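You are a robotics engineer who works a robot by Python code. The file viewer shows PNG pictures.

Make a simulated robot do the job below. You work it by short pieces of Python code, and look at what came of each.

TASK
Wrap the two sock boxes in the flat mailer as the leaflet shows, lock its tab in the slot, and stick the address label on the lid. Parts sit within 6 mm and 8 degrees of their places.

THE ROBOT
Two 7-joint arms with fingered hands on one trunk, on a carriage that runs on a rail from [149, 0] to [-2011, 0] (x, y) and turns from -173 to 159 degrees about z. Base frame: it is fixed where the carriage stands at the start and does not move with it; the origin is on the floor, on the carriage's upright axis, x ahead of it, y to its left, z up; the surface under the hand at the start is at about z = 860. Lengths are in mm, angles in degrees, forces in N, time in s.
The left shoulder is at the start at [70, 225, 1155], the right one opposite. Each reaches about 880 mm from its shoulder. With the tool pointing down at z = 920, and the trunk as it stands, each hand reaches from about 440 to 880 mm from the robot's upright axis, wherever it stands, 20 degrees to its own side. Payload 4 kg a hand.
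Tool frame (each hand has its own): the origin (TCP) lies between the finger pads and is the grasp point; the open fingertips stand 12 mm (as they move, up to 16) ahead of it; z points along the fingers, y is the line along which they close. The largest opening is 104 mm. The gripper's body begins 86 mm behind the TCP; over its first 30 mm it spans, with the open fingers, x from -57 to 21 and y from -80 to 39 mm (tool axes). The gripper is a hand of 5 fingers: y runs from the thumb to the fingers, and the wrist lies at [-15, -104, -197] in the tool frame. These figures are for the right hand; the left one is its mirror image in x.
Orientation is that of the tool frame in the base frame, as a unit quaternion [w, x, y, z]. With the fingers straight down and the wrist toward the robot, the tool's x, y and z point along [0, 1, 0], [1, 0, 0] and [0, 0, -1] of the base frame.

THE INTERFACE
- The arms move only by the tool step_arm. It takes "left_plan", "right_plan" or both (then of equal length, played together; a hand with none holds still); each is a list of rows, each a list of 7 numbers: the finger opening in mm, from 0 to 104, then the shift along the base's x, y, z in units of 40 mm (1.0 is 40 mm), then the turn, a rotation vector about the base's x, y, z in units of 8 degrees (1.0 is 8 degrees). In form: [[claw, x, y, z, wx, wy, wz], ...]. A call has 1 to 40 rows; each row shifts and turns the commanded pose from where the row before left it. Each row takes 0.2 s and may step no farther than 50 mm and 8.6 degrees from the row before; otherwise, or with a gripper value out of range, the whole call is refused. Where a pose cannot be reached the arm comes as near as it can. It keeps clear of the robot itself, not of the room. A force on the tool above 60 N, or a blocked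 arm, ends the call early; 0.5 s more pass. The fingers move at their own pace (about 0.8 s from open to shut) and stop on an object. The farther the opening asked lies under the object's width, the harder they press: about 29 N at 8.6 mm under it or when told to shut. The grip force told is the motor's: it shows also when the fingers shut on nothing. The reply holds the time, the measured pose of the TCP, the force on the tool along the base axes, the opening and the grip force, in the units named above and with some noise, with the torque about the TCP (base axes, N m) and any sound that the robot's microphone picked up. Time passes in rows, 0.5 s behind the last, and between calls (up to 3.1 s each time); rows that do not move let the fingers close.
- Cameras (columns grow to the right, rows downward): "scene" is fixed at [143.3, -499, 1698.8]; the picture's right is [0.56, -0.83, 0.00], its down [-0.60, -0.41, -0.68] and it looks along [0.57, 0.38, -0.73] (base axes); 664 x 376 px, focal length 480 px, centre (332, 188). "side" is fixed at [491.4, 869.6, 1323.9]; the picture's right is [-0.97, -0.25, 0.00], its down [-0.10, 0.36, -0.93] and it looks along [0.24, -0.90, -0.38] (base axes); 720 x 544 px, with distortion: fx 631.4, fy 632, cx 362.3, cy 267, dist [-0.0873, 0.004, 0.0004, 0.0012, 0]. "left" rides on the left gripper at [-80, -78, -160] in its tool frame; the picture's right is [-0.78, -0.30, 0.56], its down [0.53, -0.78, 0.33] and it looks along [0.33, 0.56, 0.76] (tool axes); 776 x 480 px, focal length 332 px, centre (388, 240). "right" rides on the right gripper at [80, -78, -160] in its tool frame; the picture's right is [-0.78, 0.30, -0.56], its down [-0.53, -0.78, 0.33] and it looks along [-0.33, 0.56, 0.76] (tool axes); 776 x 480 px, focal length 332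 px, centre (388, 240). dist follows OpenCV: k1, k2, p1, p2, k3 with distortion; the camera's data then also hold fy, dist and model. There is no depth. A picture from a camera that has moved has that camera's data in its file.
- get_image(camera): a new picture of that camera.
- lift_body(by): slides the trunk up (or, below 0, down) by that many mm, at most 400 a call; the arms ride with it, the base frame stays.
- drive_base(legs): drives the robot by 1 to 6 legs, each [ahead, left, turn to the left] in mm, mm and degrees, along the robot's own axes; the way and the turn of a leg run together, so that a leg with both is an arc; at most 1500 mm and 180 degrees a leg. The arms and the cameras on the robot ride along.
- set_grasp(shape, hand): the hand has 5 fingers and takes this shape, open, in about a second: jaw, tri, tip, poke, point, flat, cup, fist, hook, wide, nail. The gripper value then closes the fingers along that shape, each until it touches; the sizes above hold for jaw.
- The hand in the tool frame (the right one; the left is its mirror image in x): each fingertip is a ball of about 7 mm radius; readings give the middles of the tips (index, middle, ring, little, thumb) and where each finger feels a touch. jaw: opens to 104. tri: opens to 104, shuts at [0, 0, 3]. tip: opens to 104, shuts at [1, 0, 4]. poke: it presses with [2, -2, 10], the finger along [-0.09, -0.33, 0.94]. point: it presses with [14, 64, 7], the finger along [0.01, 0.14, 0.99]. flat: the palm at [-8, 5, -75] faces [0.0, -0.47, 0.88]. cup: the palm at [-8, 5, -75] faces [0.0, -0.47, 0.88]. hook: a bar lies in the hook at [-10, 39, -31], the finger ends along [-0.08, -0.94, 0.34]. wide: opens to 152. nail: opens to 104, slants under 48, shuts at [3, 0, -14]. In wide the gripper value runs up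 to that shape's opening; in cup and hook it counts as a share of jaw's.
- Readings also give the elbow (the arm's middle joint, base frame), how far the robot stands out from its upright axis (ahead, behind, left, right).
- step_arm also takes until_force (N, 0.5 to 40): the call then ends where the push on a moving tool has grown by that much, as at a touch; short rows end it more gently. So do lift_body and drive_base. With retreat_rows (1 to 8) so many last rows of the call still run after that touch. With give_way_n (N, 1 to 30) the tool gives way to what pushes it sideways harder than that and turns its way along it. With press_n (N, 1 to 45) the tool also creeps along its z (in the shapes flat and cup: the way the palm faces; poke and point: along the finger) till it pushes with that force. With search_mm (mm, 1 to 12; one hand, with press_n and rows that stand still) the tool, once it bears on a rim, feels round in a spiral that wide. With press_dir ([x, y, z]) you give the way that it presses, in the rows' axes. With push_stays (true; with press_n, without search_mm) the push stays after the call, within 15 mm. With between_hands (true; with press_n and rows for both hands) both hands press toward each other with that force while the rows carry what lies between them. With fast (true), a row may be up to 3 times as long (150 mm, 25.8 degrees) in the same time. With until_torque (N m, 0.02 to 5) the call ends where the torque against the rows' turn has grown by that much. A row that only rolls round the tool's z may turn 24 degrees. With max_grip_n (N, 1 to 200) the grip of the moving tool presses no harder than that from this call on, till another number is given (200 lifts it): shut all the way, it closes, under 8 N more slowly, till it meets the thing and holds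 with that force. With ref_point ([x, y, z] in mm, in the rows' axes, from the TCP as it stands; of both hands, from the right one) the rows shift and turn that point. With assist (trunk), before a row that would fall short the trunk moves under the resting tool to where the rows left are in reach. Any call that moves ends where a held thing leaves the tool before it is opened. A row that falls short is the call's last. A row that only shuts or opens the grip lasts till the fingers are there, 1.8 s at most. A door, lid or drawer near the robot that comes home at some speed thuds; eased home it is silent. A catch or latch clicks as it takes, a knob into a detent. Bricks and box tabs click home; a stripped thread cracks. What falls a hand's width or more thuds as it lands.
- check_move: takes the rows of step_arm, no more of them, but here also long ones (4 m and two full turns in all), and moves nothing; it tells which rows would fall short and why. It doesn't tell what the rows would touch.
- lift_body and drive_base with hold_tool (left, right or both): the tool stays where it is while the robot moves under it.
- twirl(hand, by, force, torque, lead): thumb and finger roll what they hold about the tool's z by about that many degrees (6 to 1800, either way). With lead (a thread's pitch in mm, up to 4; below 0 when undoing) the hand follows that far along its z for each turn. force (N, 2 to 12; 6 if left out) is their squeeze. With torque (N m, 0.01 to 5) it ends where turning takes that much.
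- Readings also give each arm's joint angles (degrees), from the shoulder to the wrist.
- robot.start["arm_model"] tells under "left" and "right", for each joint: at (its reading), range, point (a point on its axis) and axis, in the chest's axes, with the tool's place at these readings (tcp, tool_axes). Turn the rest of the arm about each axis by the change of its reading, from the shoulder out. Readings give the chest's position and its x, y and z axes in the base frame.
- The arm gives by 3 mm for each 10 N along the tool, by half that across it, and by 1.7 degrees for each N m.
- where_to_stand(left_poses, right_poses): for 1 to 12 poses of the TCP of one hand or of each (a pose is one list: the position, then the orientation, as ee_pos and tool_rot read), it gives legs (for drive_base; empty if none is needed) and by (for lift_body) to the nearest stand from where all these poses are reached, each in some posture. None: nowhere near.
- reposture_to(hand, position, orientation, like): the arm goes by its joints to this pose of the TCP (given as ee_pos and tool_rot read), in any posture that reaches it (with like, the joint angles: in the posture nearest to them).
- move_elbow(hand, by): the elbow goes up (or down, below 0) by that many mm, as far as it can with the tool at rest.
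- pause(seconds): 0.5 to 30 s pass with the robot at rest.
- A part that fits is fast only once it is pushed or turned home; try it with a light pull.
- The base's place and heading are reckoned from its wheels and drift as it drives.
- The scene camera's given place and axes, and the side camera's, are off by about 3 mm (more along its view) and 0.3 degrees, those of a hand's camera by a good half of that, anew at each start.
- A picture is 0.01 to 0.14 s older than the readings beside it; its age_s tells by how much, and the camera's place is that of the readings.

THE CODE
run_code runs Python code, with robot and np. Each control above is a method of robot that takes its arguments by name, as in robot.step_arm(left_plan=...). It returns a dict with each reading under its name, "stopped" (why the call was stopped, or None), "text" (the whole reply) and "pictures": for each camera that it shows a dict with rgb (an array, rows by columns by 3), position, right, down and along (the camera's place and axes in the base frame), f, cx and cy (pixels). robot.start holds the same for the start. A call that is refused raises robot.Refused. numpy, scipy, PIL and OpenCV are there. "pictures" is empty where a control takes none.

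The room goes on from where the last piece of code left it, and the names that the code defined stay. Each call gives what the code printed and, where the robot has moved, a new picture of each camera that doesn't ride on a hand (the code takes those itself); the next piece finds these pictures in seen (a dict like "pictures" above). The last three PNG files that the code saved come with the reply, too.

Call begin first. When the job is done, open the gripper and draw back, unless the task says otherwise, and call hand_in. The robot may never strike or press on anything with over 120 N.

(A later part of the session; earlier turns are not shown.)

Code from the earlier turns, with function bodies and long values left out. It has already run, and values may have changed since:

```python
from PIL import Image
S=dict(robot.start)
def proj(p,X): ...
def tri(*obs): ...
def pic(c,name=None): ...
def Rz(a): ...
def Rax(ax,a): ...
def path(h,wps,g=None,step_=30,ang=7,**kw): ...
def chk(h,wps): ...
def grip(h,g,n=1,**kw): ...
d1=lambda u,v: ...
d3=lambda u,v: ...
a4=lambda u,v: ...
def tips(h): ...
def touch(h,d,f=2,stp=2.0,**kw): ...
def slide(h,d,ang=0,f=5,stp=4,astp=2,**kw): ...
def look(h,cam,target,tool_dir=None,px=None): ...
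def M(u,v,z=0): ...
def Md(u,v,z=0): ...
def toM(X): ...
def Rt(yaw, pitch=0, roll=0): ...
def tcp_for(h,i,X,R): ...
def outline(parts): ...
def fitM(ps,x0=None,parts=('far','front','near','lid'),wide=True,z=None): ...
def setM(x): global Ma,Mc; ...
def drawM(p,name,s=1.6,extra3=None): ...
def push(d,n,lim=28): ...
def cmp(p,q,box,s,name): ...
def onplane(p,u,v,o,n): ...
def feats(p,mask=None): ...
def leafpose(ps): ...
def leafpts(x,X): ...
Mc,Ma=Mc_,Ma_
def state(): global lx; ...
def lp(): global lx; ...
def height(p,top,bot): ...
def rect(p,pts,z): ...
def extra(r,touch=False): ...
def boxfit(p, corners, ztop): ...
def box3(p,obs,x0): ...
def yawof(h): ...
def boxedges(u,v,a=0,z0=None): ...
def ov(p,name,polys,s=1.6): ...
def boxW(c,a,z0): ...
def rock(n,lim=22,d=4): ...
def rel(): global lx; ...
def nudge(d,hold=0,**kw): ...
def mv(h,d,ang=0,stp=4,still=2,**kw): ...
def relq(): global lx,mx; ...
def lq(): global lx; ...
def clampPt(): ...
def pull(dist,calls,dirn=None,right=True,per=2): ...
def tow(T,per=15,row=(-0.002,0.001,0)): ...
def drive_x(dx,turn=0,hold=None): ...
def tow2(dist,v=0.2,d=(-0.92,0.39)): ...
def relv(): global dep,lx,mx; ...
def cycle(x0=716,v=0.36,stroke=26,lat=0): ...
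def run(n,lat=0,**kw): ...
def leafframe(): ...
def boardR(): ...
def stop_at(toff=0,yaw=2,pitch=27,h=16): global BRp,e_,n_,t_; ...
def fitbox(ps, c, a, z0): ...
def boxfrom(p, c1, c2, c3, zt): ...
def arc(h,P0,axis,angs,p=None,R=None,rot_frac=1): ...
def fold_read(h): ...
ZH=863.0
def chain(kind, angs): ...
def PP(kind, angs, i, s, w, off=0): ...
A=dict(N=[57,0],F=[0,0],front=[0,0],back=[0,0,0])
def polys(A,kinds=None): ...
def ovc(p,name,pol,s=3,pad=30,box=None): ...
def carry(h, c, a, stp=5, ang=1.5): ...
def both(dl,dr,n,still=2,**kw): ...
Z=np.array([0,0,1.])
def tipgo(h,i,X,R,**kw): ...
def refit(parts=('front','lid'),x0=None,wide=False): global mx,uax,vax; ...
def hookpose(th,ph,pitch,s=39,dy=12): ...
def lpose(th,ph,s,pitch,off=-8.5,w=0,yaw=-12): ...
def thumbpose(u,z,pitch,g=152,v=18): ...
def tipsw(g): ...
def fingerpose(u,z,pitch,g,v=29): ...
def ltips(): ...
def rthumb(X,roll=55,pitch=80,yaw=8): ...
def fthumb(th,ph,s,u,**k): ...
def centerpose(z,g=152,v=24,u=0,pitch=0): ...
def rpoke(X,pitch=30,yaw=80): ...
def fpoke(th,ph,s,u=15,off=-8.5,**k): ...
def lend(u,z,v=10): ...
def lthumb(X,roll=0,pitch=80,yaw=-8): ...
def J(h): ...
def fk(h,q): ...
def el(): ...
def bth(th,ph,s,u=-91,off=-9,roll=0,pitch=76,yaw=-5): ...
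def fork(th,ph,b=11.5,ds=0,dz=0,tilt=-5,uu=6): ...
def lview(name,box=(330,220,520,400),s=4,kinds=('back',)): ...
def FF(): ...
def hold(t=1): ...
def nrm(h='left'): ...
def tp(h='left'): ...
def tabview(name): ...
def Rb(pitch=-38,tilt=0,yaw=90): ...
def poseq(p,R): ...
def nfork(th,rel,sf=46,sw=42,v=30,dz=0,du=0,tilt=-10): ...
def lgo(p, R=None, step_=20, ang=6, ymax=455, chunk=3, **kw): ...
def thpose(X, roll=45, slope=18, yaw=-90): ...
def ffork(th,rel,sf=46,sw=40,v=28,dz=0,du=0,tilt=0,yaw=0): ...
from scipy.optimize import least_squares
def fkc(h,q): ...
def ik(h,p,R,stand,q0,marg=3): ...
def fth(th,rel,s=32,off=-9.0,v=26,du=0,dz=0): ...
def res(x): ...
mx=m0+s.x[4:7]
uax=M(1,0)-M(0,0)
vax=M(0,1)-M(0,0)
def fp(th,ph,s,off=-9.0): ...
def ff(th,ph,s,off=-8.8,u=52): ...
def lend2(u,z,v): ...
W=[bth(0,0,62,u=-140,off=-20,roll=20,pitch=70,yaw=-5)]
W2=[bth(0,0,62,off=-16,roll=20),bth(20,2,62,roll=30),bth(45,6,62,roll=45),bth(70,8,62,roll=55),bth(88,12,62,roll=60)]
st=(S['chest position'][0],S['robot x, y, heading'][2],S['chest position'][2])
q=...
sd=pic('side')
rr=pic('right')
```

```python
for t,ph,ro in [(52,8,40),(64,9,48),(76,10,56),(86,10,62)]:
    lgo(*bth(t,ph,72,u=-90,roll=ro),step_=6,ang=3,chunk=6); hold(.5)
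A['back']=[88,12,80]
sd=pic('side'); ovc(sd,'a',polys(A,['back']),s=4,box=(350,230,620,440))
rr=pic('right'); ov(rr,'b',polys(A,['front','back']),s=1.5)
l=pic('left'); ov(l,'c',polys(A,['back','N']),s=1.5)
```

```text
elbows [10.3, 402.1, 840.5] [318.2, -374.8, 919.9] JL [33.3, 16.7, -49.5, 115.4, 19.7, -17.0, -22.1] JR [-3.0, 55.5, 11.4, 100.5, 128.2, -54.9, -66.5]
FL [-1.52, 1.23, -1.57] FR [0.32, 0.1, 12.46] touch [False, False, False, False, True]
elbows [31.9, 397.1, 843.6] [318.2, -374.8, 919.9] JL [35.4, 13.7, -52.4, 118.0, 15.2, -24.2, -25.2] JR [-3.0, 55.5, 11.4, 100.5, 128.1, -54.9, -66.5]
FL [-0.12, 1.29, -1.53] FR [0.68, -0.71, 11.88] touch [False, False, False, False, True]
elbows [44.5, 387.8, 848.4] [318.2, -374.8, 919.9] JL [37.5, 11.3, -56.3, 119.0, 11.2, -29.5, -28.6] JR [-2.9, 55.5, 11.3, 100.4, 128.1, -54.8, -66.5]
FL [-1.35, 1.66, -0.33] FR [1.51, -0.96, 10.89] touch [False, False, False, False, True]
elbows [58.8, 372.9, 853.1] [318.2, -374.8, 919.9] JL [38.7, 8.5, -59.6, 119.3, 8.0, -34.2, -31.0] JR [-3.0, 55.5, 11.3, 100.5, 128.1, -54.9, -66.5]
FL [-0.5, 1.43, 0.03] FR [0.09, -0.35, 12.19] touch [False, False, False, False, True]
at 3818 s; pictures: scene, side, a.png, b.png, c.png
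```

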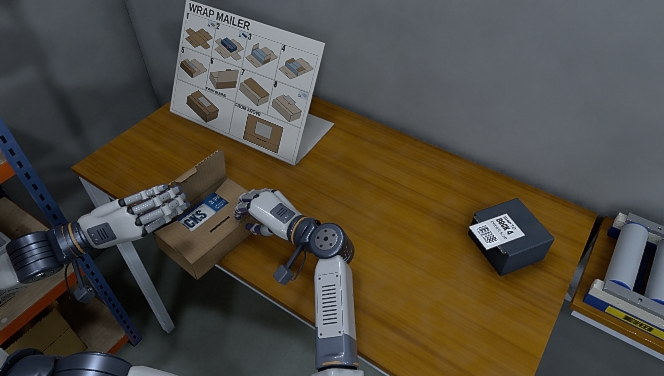

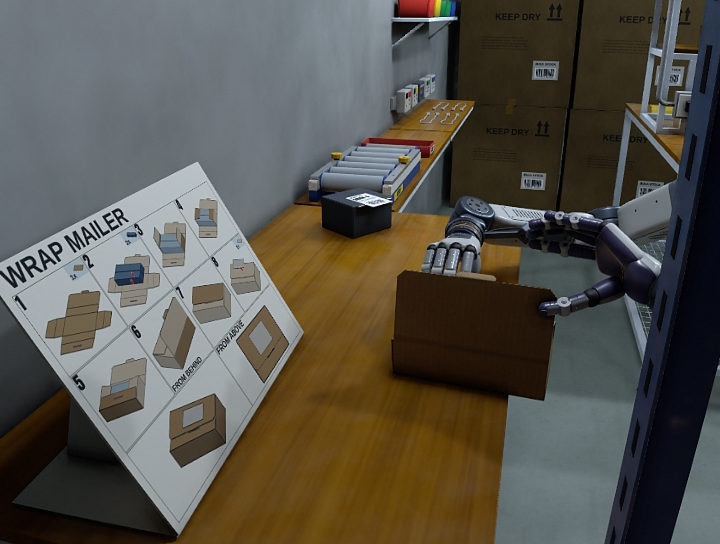

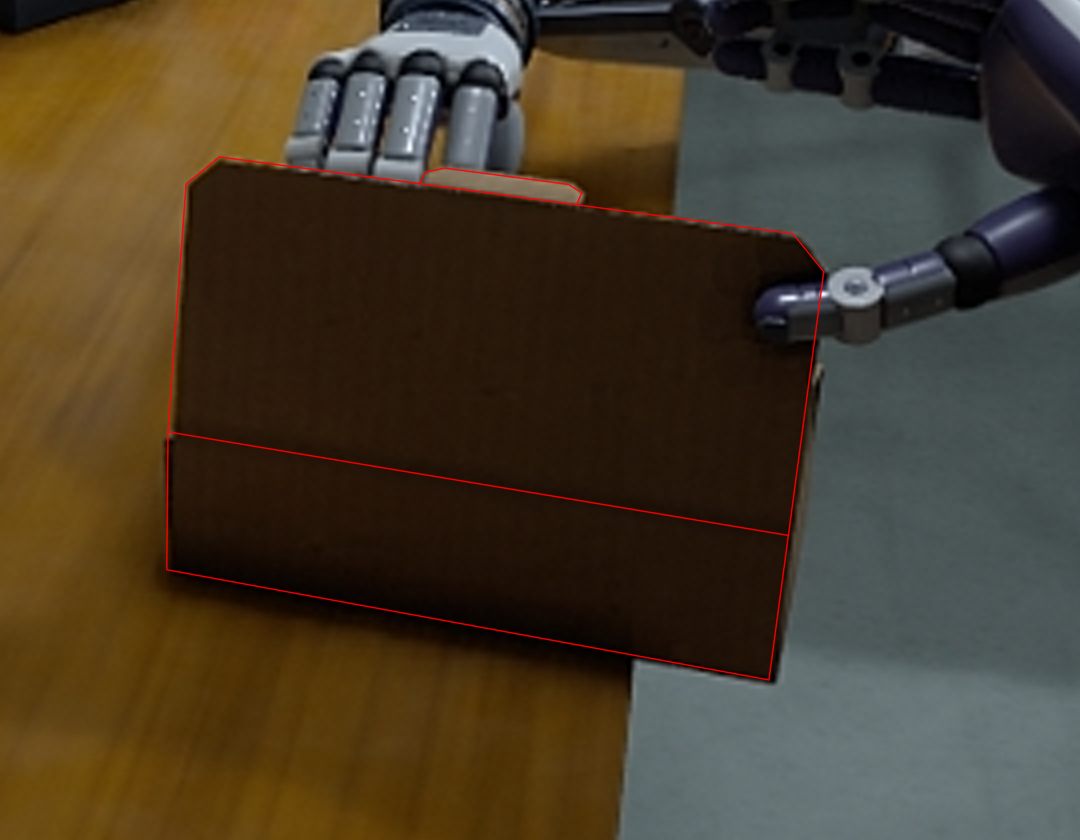

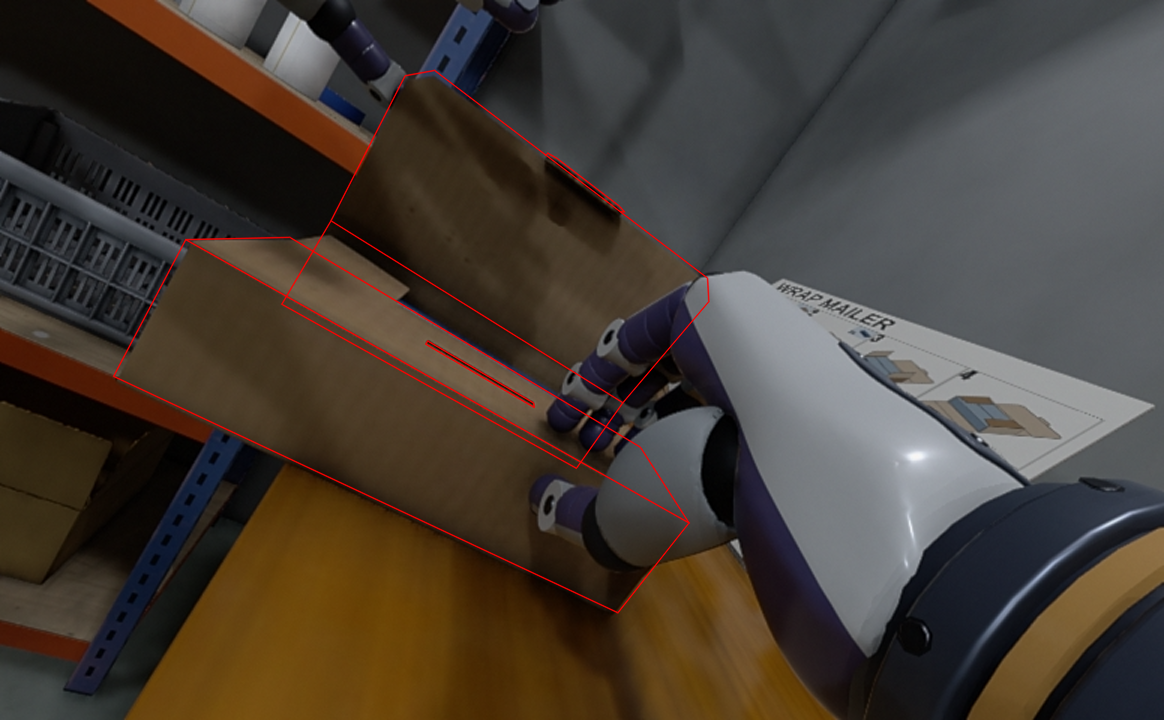

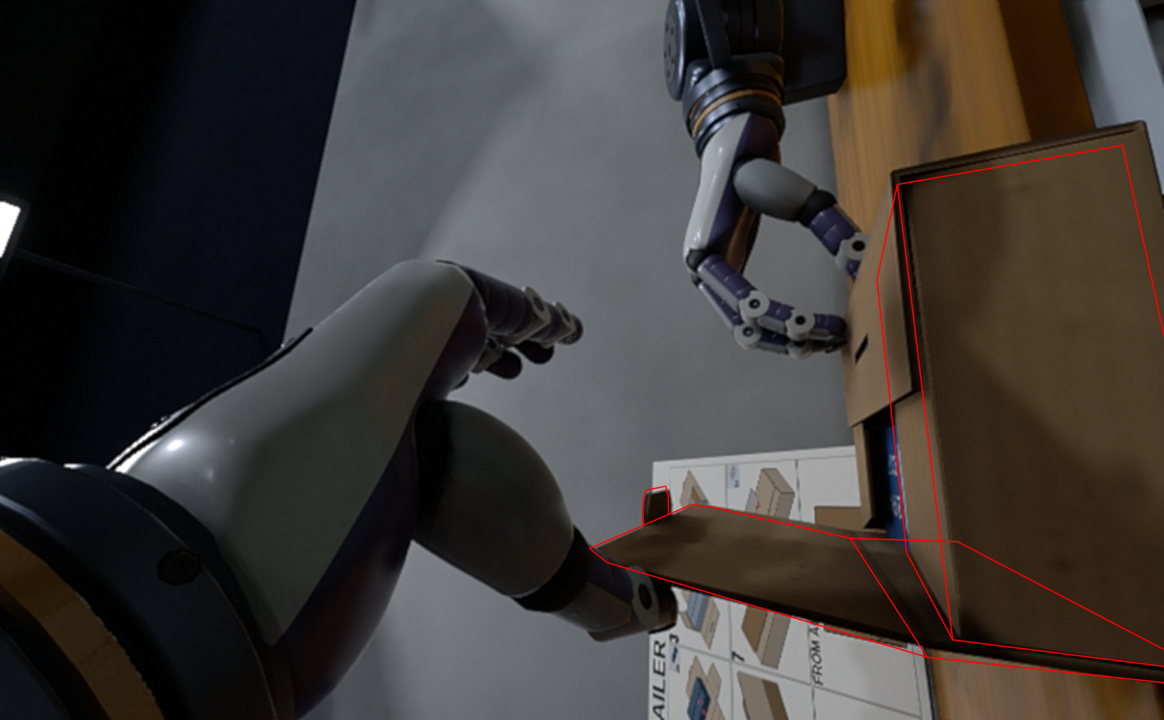

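```python
lgo(*bth(89,12,72,u=-90,roll=62),step_=3); hold(30)
lgo([bth(76,6,72,u=-90,roll=56),bth(66,2,72,u=-92,roll=50,off=-12),bth(66,2,72,u=-140,roll=50,off=-14)],step_=8)
lgo(*bth(66,2,72,u=-150,roll=40,off=-70),step_=15)
grip('left',0,3); TL=np.array(S['left_fingertips']); print(TL)
A['back']=[70,3,80]
rr=pic('right'); ov(rr,'b',polys(A,['front','back']),s=1.3); l=pic('left'); ov(l,'c',polys(A,['back','N']),s=1.3)
def lidp(th,ph,s,tilt,u=-38,off=-9.0,yaw=-15,pitch=35):
    R=Rax(uax,tilt)@Rt(Ma+yaw,pitch); return (PP('back',[th,ph,0],1,s,u,off=off)-R@TL[0],R)
W=[lidp(70,3,72,-45,off=-35),lidp(70,3,72,-45),lidp(88,15,72,-38),lidp(88,45,72,-20),lidp(82,80,72,0),lidp(90,90,72,5)]
chk('left',W); q=np.array(J('left'))
for w in W:
    e,q,eb=ik('left',*w,st,q); print(e,q,eb)
```

```text
elbows [64.8, 366.3, 847.1] [318.0, -375.1, 919.4] JL [38.0, 7.2, -60.1, 119.6, 6.4, -35.0, -31.2] JR [-3.0, 55.5, 11.4, 100.5, 128.1, -54.9, -66.5]
FL [-0.24, 1.19, 0.04] FR [0.49, -1.32, 11.39] touch [False, False, False, False, True]
elbows [-17.2, 415.6, 841.3] [317.5, -374.8, 916.7] JL [31.2, 21.2, -52.0, 127.0, 14.6, -24.2, -24.8] JR [-2.9, 55.5, 11.4, 100.4, 128.3, -55.0, -66.4]
elbows [-56.6, 442.2, 852.7] [315.9, -374.7, 920.0] JL [28.8, 29.2, -46.9, 124.3, 21.7, -13.4, -19.2] JR [-2.9, 55.5, 11.3, 100.4, 128.3, -55.0, -66.4]
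[[ -4.    4.9   5.3]
 [ 11.3   1.    2.5]
 [ 26.8   2.9   1. ]
 [ 41.8   5.8 -12.3]
 [  0.6  -1.8   1.3]]
every row is in reach
left fingertips at the last pose, as now bent (base frame): [[497.0, 74.0, 925.0], [499.0, 93.0, 927.0], [505.0, 105.0, 932.0], [505.0, 120.0, 944.0], [493.0, 82.0, 927.0]]
0.0 [ 38.  13. -38.  97.  68. -35.  16.] [ 42. 401. 857.]
0.0 [ 38.  10. -38. 100.  61. -36.  21.] [ 48. 388. 853.]
0.0 [ 37.   4. -41. 104.  45. -43.  27.] [ 68. 358. 848.]
0.0 [ 40.   1. -47. 107.  31. -51.  26.] [ 90. 350. 859.]
0.0 [ 44.  -0. -56. 107.  19. -58.  21.] [107. 348. 873.]
0.0 [ 43.  -1. -59. 107.  14. -59.  21.] [108. 339. 869.]
at 3867 s; pictures: scene, side, b.png, c.png
```

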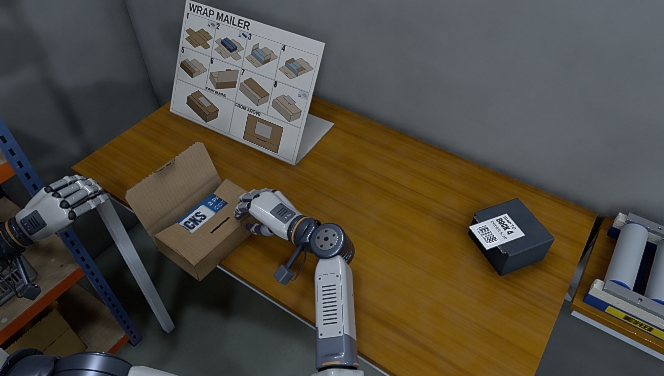

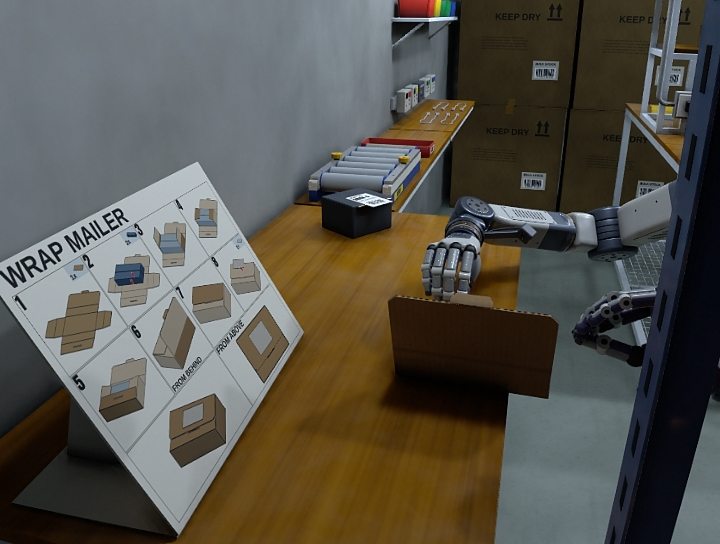

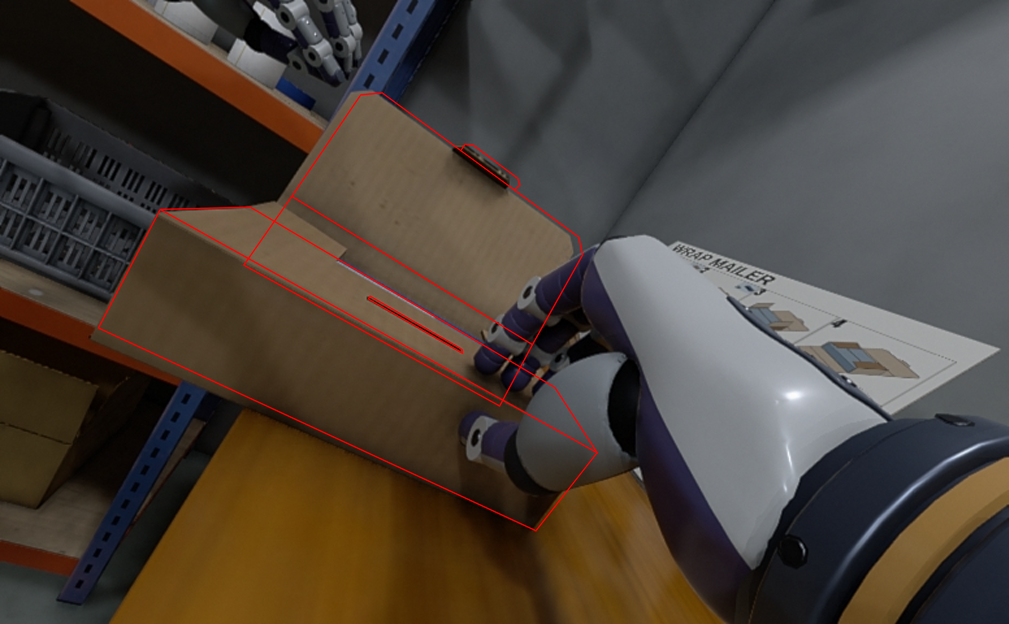

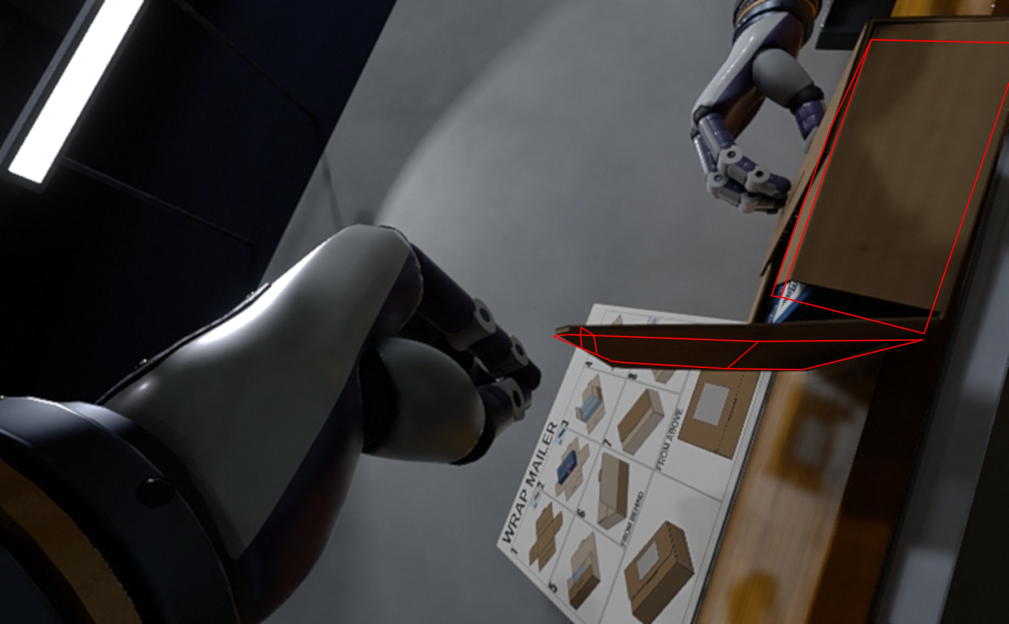

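```python
def fitpts(obs,a0,free=(0,1,2),apply=True,w=0.02):
    global mx,uax,vax
    m0=np.array(mx); n=len(a0)
    def res(x):
        d=np.zeros(3); d[list(free)]=x[n:]; setM(m0+d)
        return np.r_[np.concatenate([proj(p,[f(x)])[0]-np.array(uv) for p,f,uv in obs]),w*(x[:n]-np.array(a0))]
    s=least_squares(res,list(a0)+[0]*len(free)); print('fit',np.round(s.x,1),'res',np.round(s.fun,1))
    d=np.zeros(3); d[list(free)]=s.x[n:]; mx=m0+d if apply else m0; setM(mx); uax=M(1,0)-M(0,0); vax=M(0,1)-M(0,0); return s.x[:n]
k=1.3
obs=[(rr,lambda a:M(-101.5,-65,ZH-1),(92/k,338/k)),(rr,lambda a:PP('front',[a[0],180-a[0]],1,-1,-101.5,off=-1),(161/k,211/k)),(rr,lambda a:M(101.5,-65,ZH-1),(536/k,531/k)),
 (rr,lambda a:PP('front',[a[0],180-a[0]],1,31.7,-26,off=-1),(368/k,298/k)),(l,lambda a:M(-101.5,64,ZH-1),(944/k,314/k)),(l,lambda a:PP('front',[a[0],180-a[0]],1,-1,-101.5,off=-1),(868/k,19/k)),(l,lambda a:M(-102,61,ZH+50),(777/k,281/k))]
a=fitpts(obs,[90]); print(mx); tp('right')
W=[lidp(70,3,72,-45,off=-45,u=-90),lidp(70,3,72,-45,off=-22)]
lgo(W,step_=15,ang=6,chunk=4)
A['front']=[a[0],180-a[0]]
rr=pic('right'); ov(rr,'b',polys(A,['front','back']),s=1.3); l=pic('left'); ov(l,'c',polys(A,['back','N']),s=1.3)
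```

```text
fit [90.8 -1.4 -0.9  3.5] res [-2.9  3.1 -3.2  1.6  0.7 -2.2  1.8  0.6 -4.3  5.8 -0.2  2.9  7.4 -2.8  0. ]
[534.5  78.8  -1.6]
[[33.9, -51.4, 923.6], [50.6, -51.5, 922.8], [66.3, -53.0, 923.7], [82.3, -61.9, 934.9], [38.2, -74.0, 901.8]] 16.0 0.0
elbows [36.2, 388.7, 841.1] [317.5, -373.6, 922.3] JL [35.1, 11.8, -37.8, 103.2, 53.7, -35.8, 27.3] JR [-2.9, 55.6, 11.4, 100.5, 128.3, -55.0, -66.3]
at 3873 s; pictures: scene, side, b.png, c.png
```

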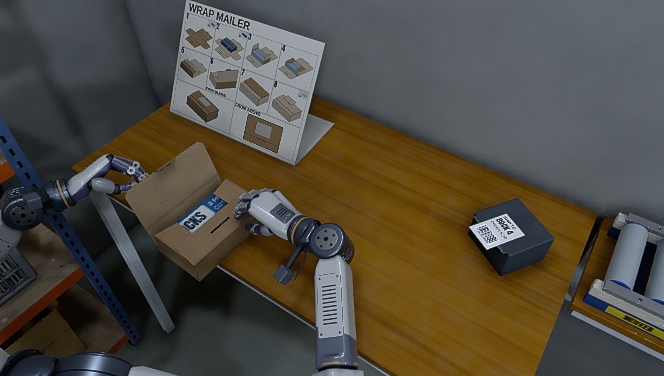

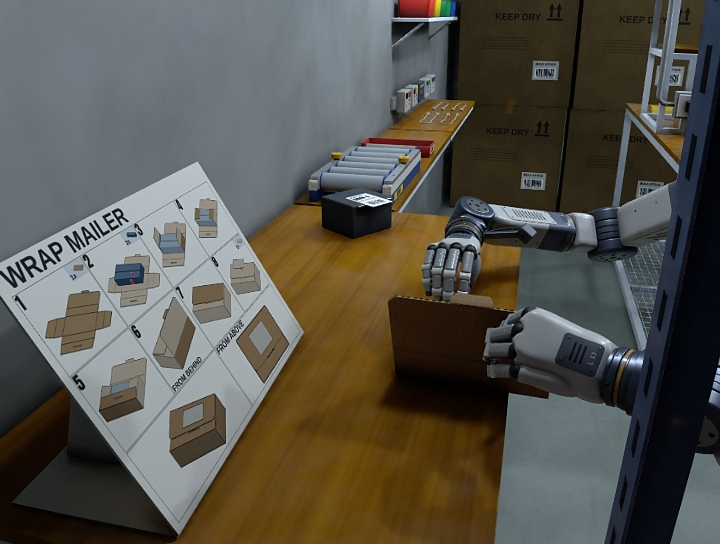

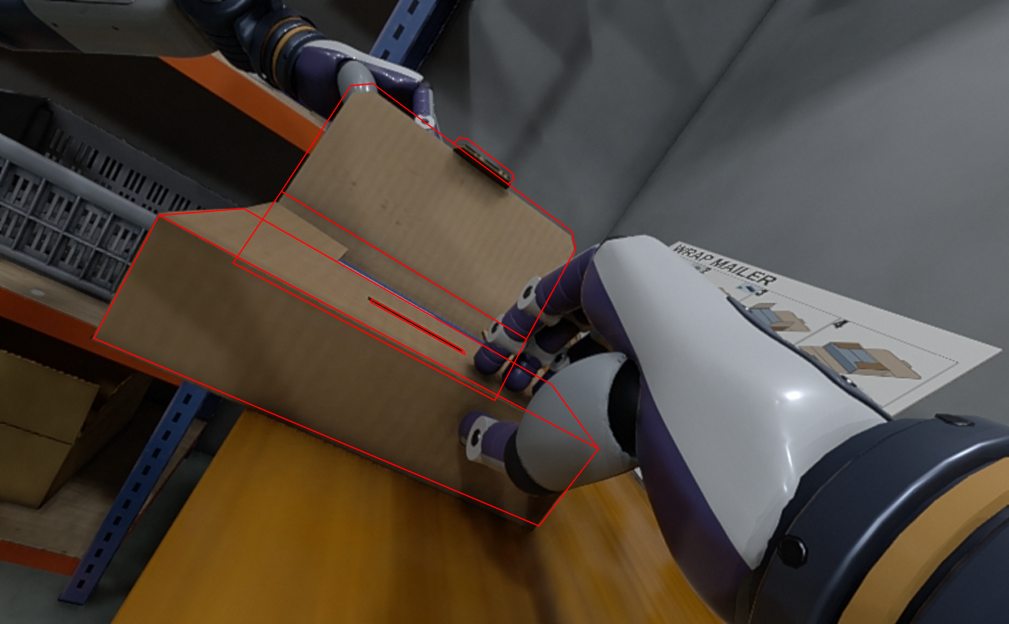

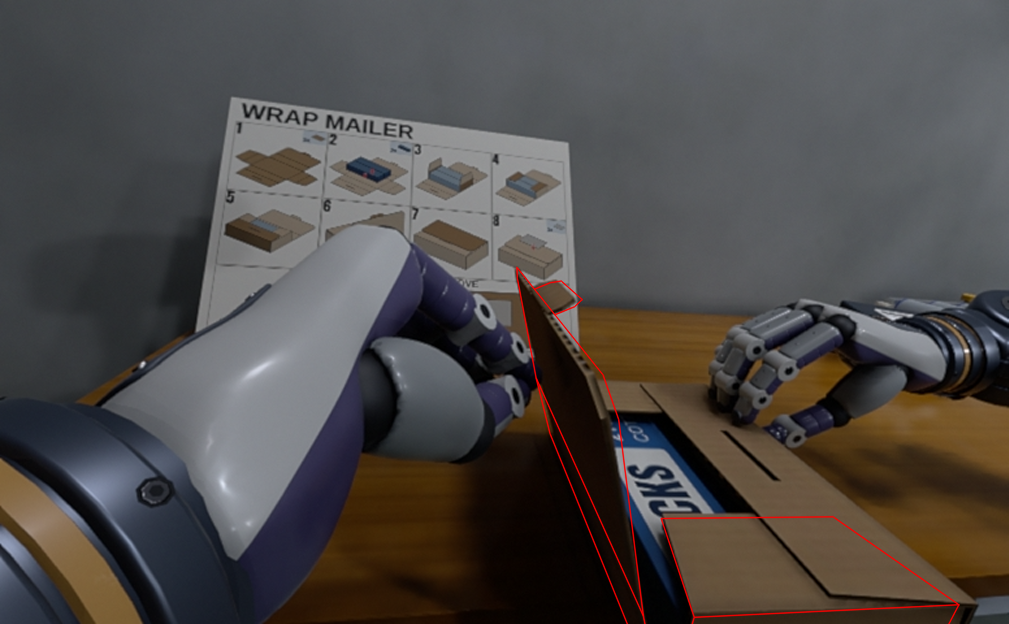

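```python
UU=-15
lgo(*lidp(68,2,74,-45,off=-14,u=UU),step_=8)
for th,ph,tl in [(70,3,-45),(80,8,-42),(88,16,-38),(89,30,-30),(88,45,-22),(86,58,-14)]:
    r=path('left',[lidp(th,ph,74,tl,u=UU)],step_=4,ang=2.5); hold(.5)
el(); A['back']=[86,58,80]
rr=pic('right'); ov(rr,'b',polys(A,['front','back']),s=1.5); l=pic('left'); ov(l,'c',polys(A,['back','front']),s=1.5)
sd=pic('side'); ovc(sd,'a',polys(A,['back']),s=4,box=(350,230,620,440))
```

```text
elbows [50.7, 397.6, 861.1] [317.5, -373.6, 922.3] JL [39.5, 11.5, -41.6, 98.4, 54.4, -32.3, 28.7] JR [-2.9, 55.5, 11.3, 100.4, 128.3, -55.0, -66.4]
FL [0.53, 0.39, 0.36] FR [-0.59, 0.17, 11.55] touch [False, False, False, False, True]
FL [-0.04, 1.03, -0.37] FR [0.38, -0.01, 11.41] touch [False, False, False, False, True]
FL [-0.28, 1.76, -0.05] FR [1.16, -0.38, 11.29] touch [False, False, False, False, True]
FL [-1.18, 3.73, 0.58] FR [0.07, -1.47, 11.67] touch [False, False, False, False, True]
FL [-1.1, 2.71, 2.33] FR [0.6, -1.36, 10.66] touch [False, False, False, False, True]
FL [0.31, 1.17, 2.85] FR [-0.22, -1.58, 11.44] touch [False, False, False, False, True]
elbows [109.6, 351.8, 880.2] [319.7, -373.7, 918.7] JL [45.3, 0.0, -53.9, 104.2, 21.2, -52.7, 33.7] JR [-3.0, 55.5, 11.4, 100.4, 128.3, -55.0, -66.4]
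at 3886 s; pictures: scene, side, b.png, c.png, a.png
```

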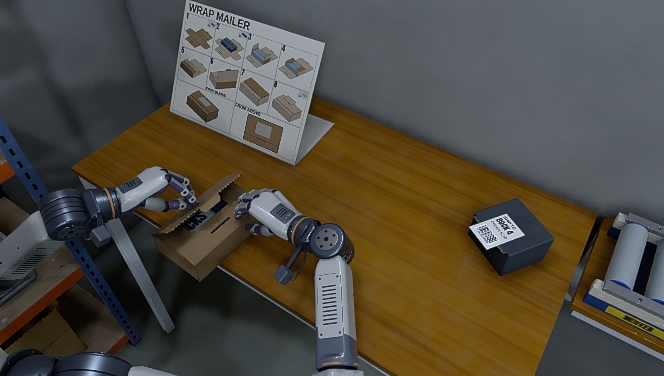

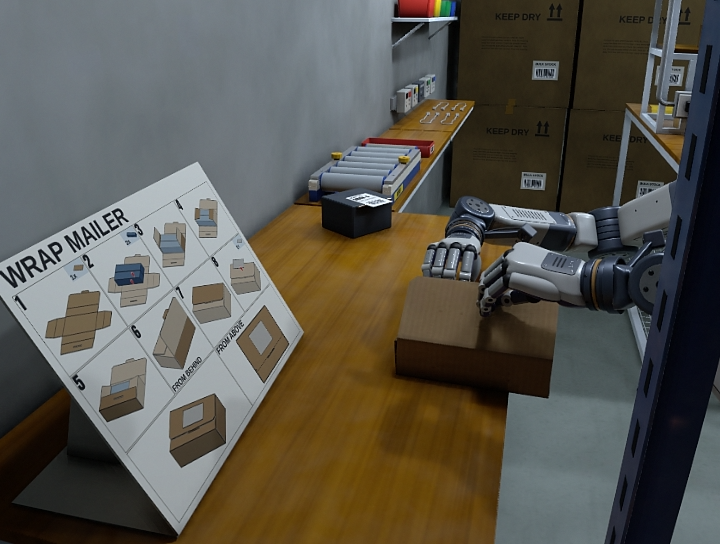

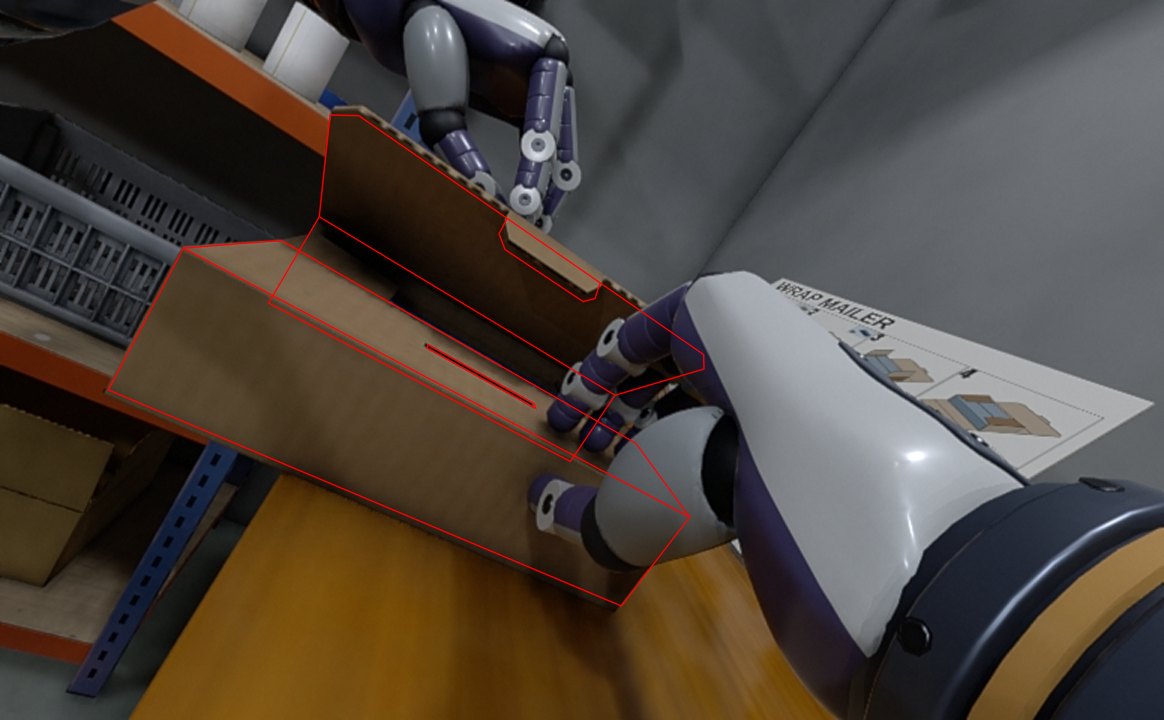

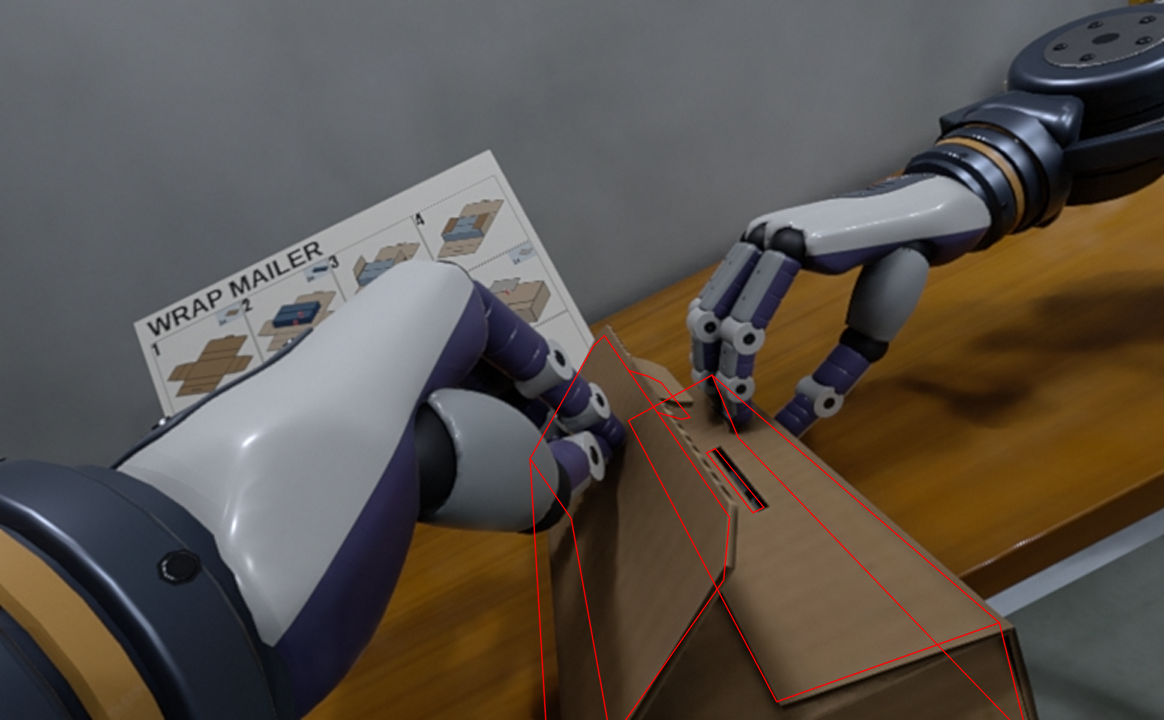

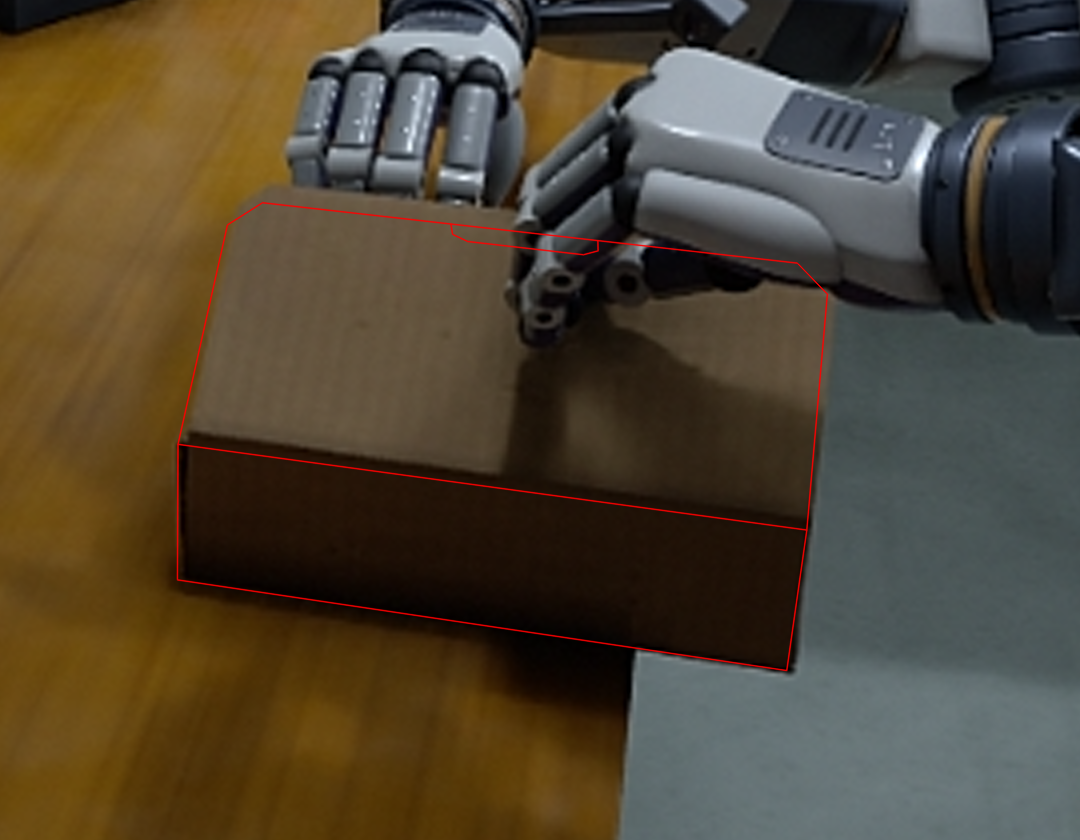

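```python
for th,ph,s_,tl in [(87,62,69,-10),(84,74,67.5,-5),(82,84,66.5,0)]:
    r=path('left',[lidp(th,ph,s_,tl,u=UU)],step_=3,ang=2); hold(.5)
A['back']=[82,84,80]
def views(s=4):
    rr=pic('right'); l=pic('left')
    c=[proj(p,[M(0,-30,ZH+56)])[0] for p in (rr,l)]
    ims=[]
    for p,cc in zip((rr,l),c):
        box=(int(cc[0]-70),int(cc[1]-55),int(cc[0]+70),int(cc[1]+55)); ims.append(np.array(Image.fromarray(np.clip(p['rgb']*1.4,0,255).astype(np.uint8)).crop(box).resize((140*s,110*s),Image.BICUBIC)))
    return rr,l,np.hstack(ims)
rr,l,im=views(5); Image.fromarray(im).save('a.png'); ov(rr,'b',polys(A,['front','back']),s=1.5); ov(l,'c',polys(A,['back','front']),s=1.5)
```

```text
FL [-0.37, 0.62, 3.81] FR [1.35, -1.17, 10.77] touch [False, False, False, False, True]
FL [0.44, -0.03, 2.93] FR [0.04, -1.3, 12.04] touch [False, False, False, False, True]
FL [-0.41, 0.29, 3.15] FR [0.34, -1.04, 11.31] touch [False, False, False, False, True]
at 3891 s; pictures: scene, side, a.png, b.png, c.png
```

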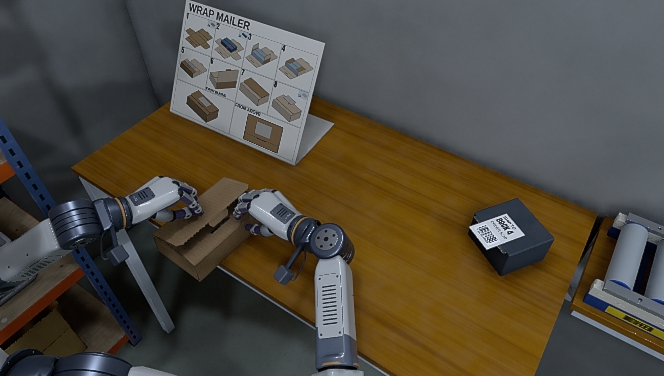

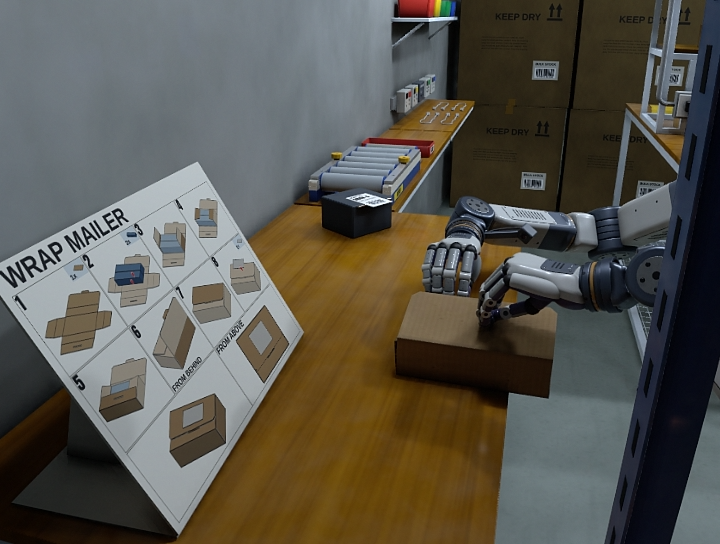

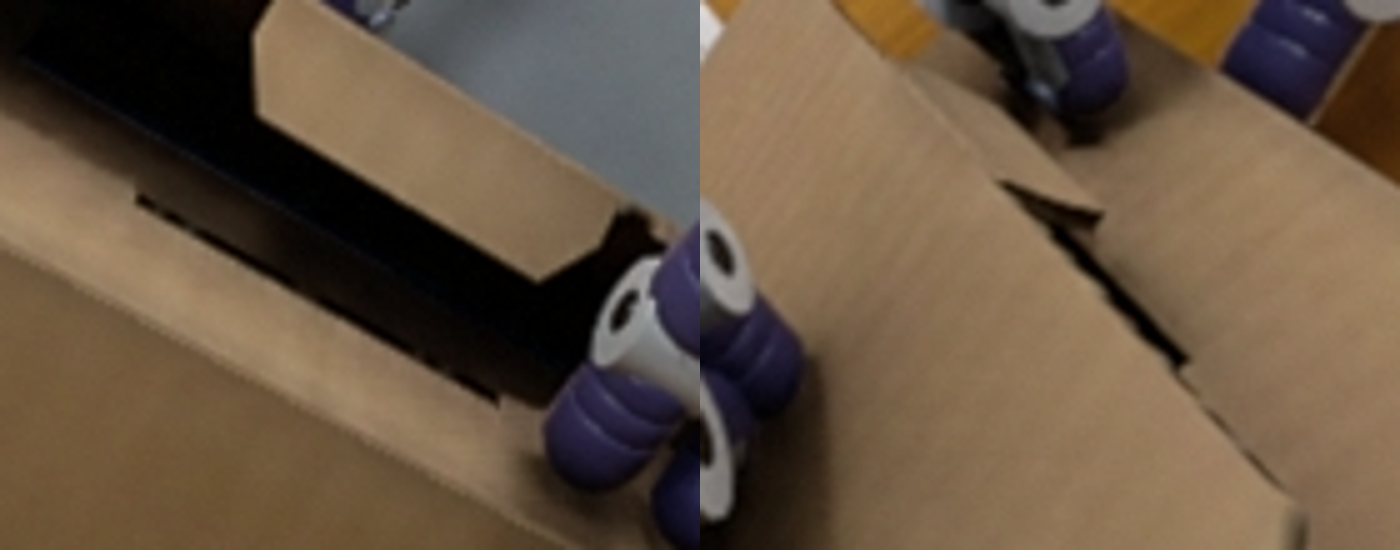

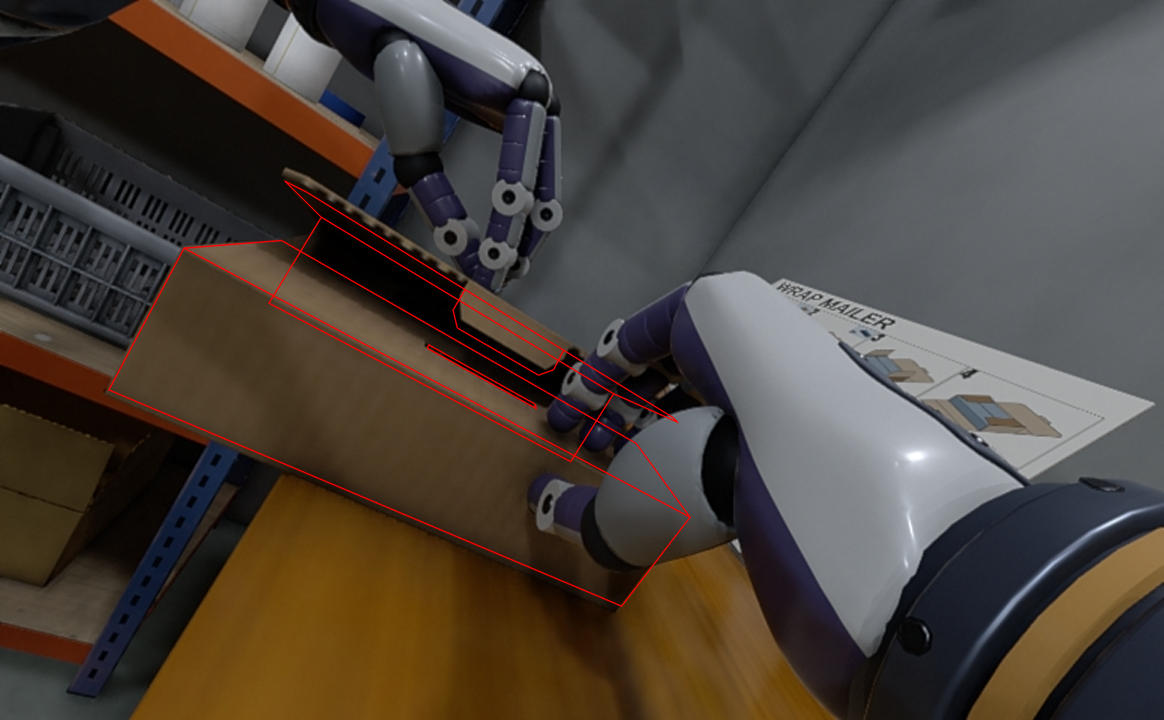

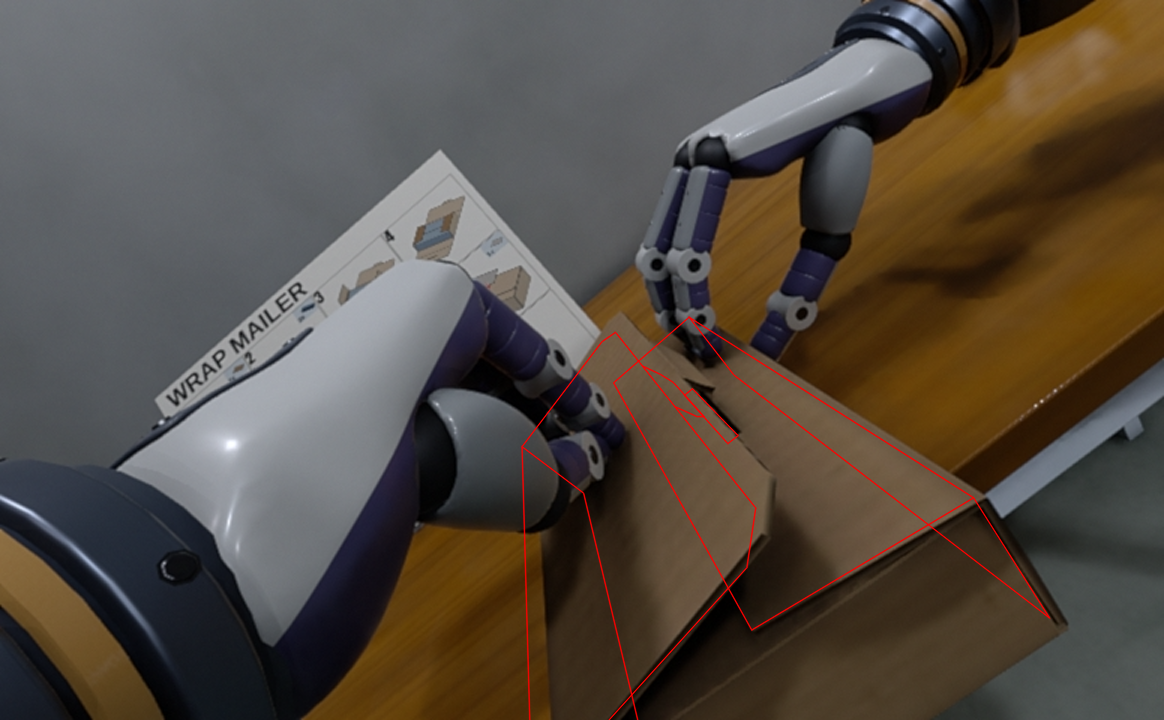

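```python
def px(p,x,y,s=5):
    c=proj(p,[M(0,-30,ZH+56)])[0]; return (p,int(c[0]-70)+x/s,int(c[1]-55)+y/s)
def T3(a,b):
    X,e=tri(px(rr,*a),px(l,b[0]-700,b[1])); return np.round(np.r_[toM(X)[:2],X[2]-ZH,np.max(e)],1)
print('tab tip near',T3((258,115),(1101,215)),'slot near front',T3((136,205),(1192,359)),'tab root near',T3((275,0),(1003,181)))
mv('left',5*vax,stp=1,still=3); rr,l,im=views(5); Image.fromarray(im).save('a.png')
```

```text
tab tip near [-21.1 -37.9  70.1   0.8] slot near front [-27.3 -35.5  52.3   0.3] tab root near [-25.5 -31.5  82.5   1.7]
[513.5  97.3 943.5] [0.2, -0.51, 2.99] [-0.04, -0.01, -0.02]
at 3893 s; pictures: scene, side, a.png
```

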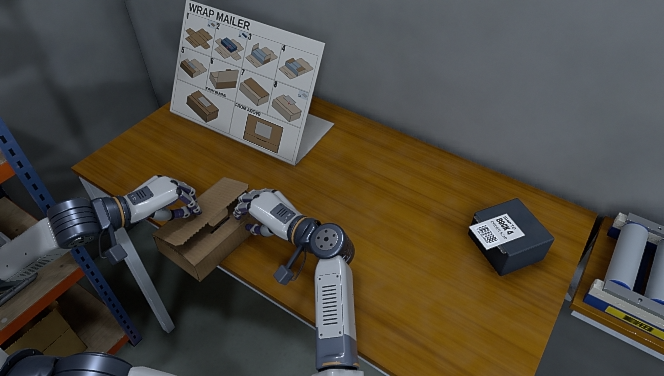

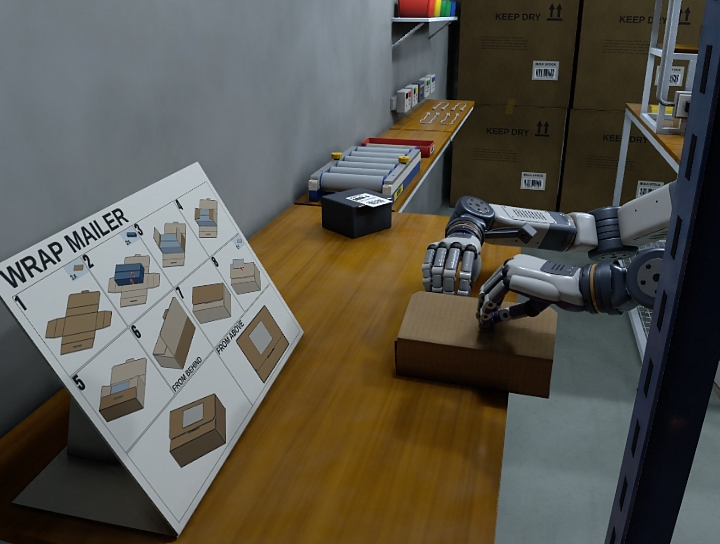

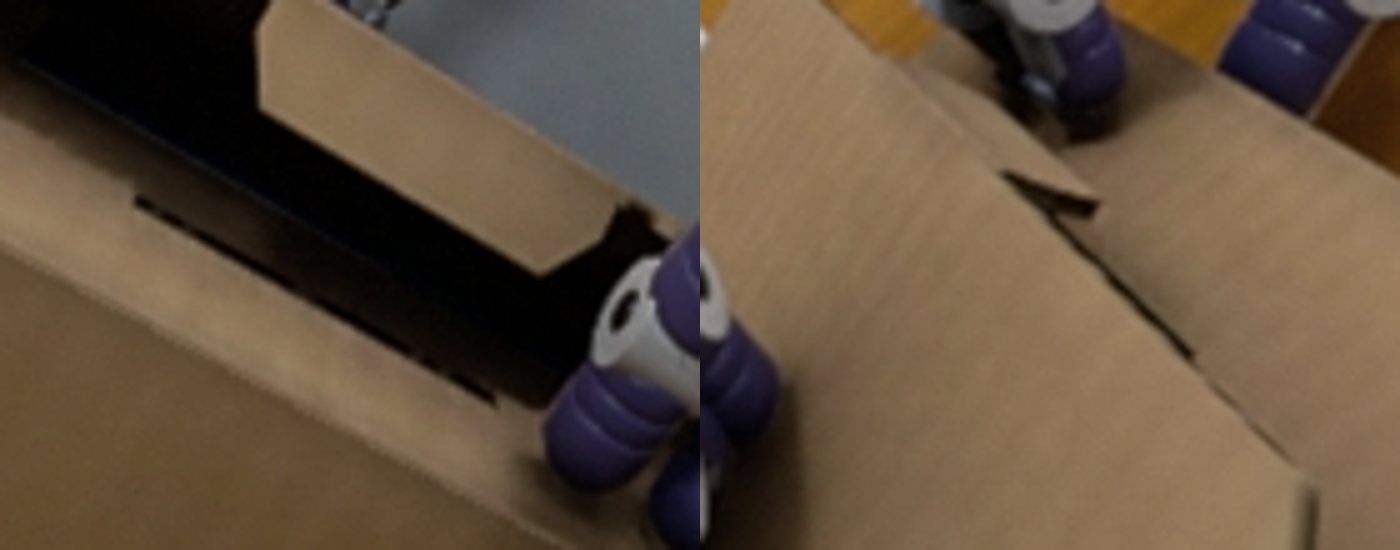

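```python
print([x for x in r['text'].split('\n') if 'touch' in x])
mv('right',-5*vax,stp=1,still=3)
mv('left',-7.0*Z-0.5*vax,stp=1,still=3); hold(10)
rr,l,im=views(5); Image.fromarray(im).save('a.png'); ov(rr,'b',polys(A,['front']),s=1.5)
```

```text
['right_touch: [-, [-15.8, 12.7, 12.4], -, -, -]']
[569.6   8.3 914.6] [0.78, 0.52, 10.13] [0.13, -0.16, 0.02]
[513.2  98.5 936.3] [-0.08, -0.15, 3.11] [0.01, -0.01, -0.01]
FL [0.16, 0.14, 2.68] FR [0.07, -0.43, 10.79] touch [False, False, False, False, True]
at 3908 s; pictures: scene, side, a.png, b.png
```

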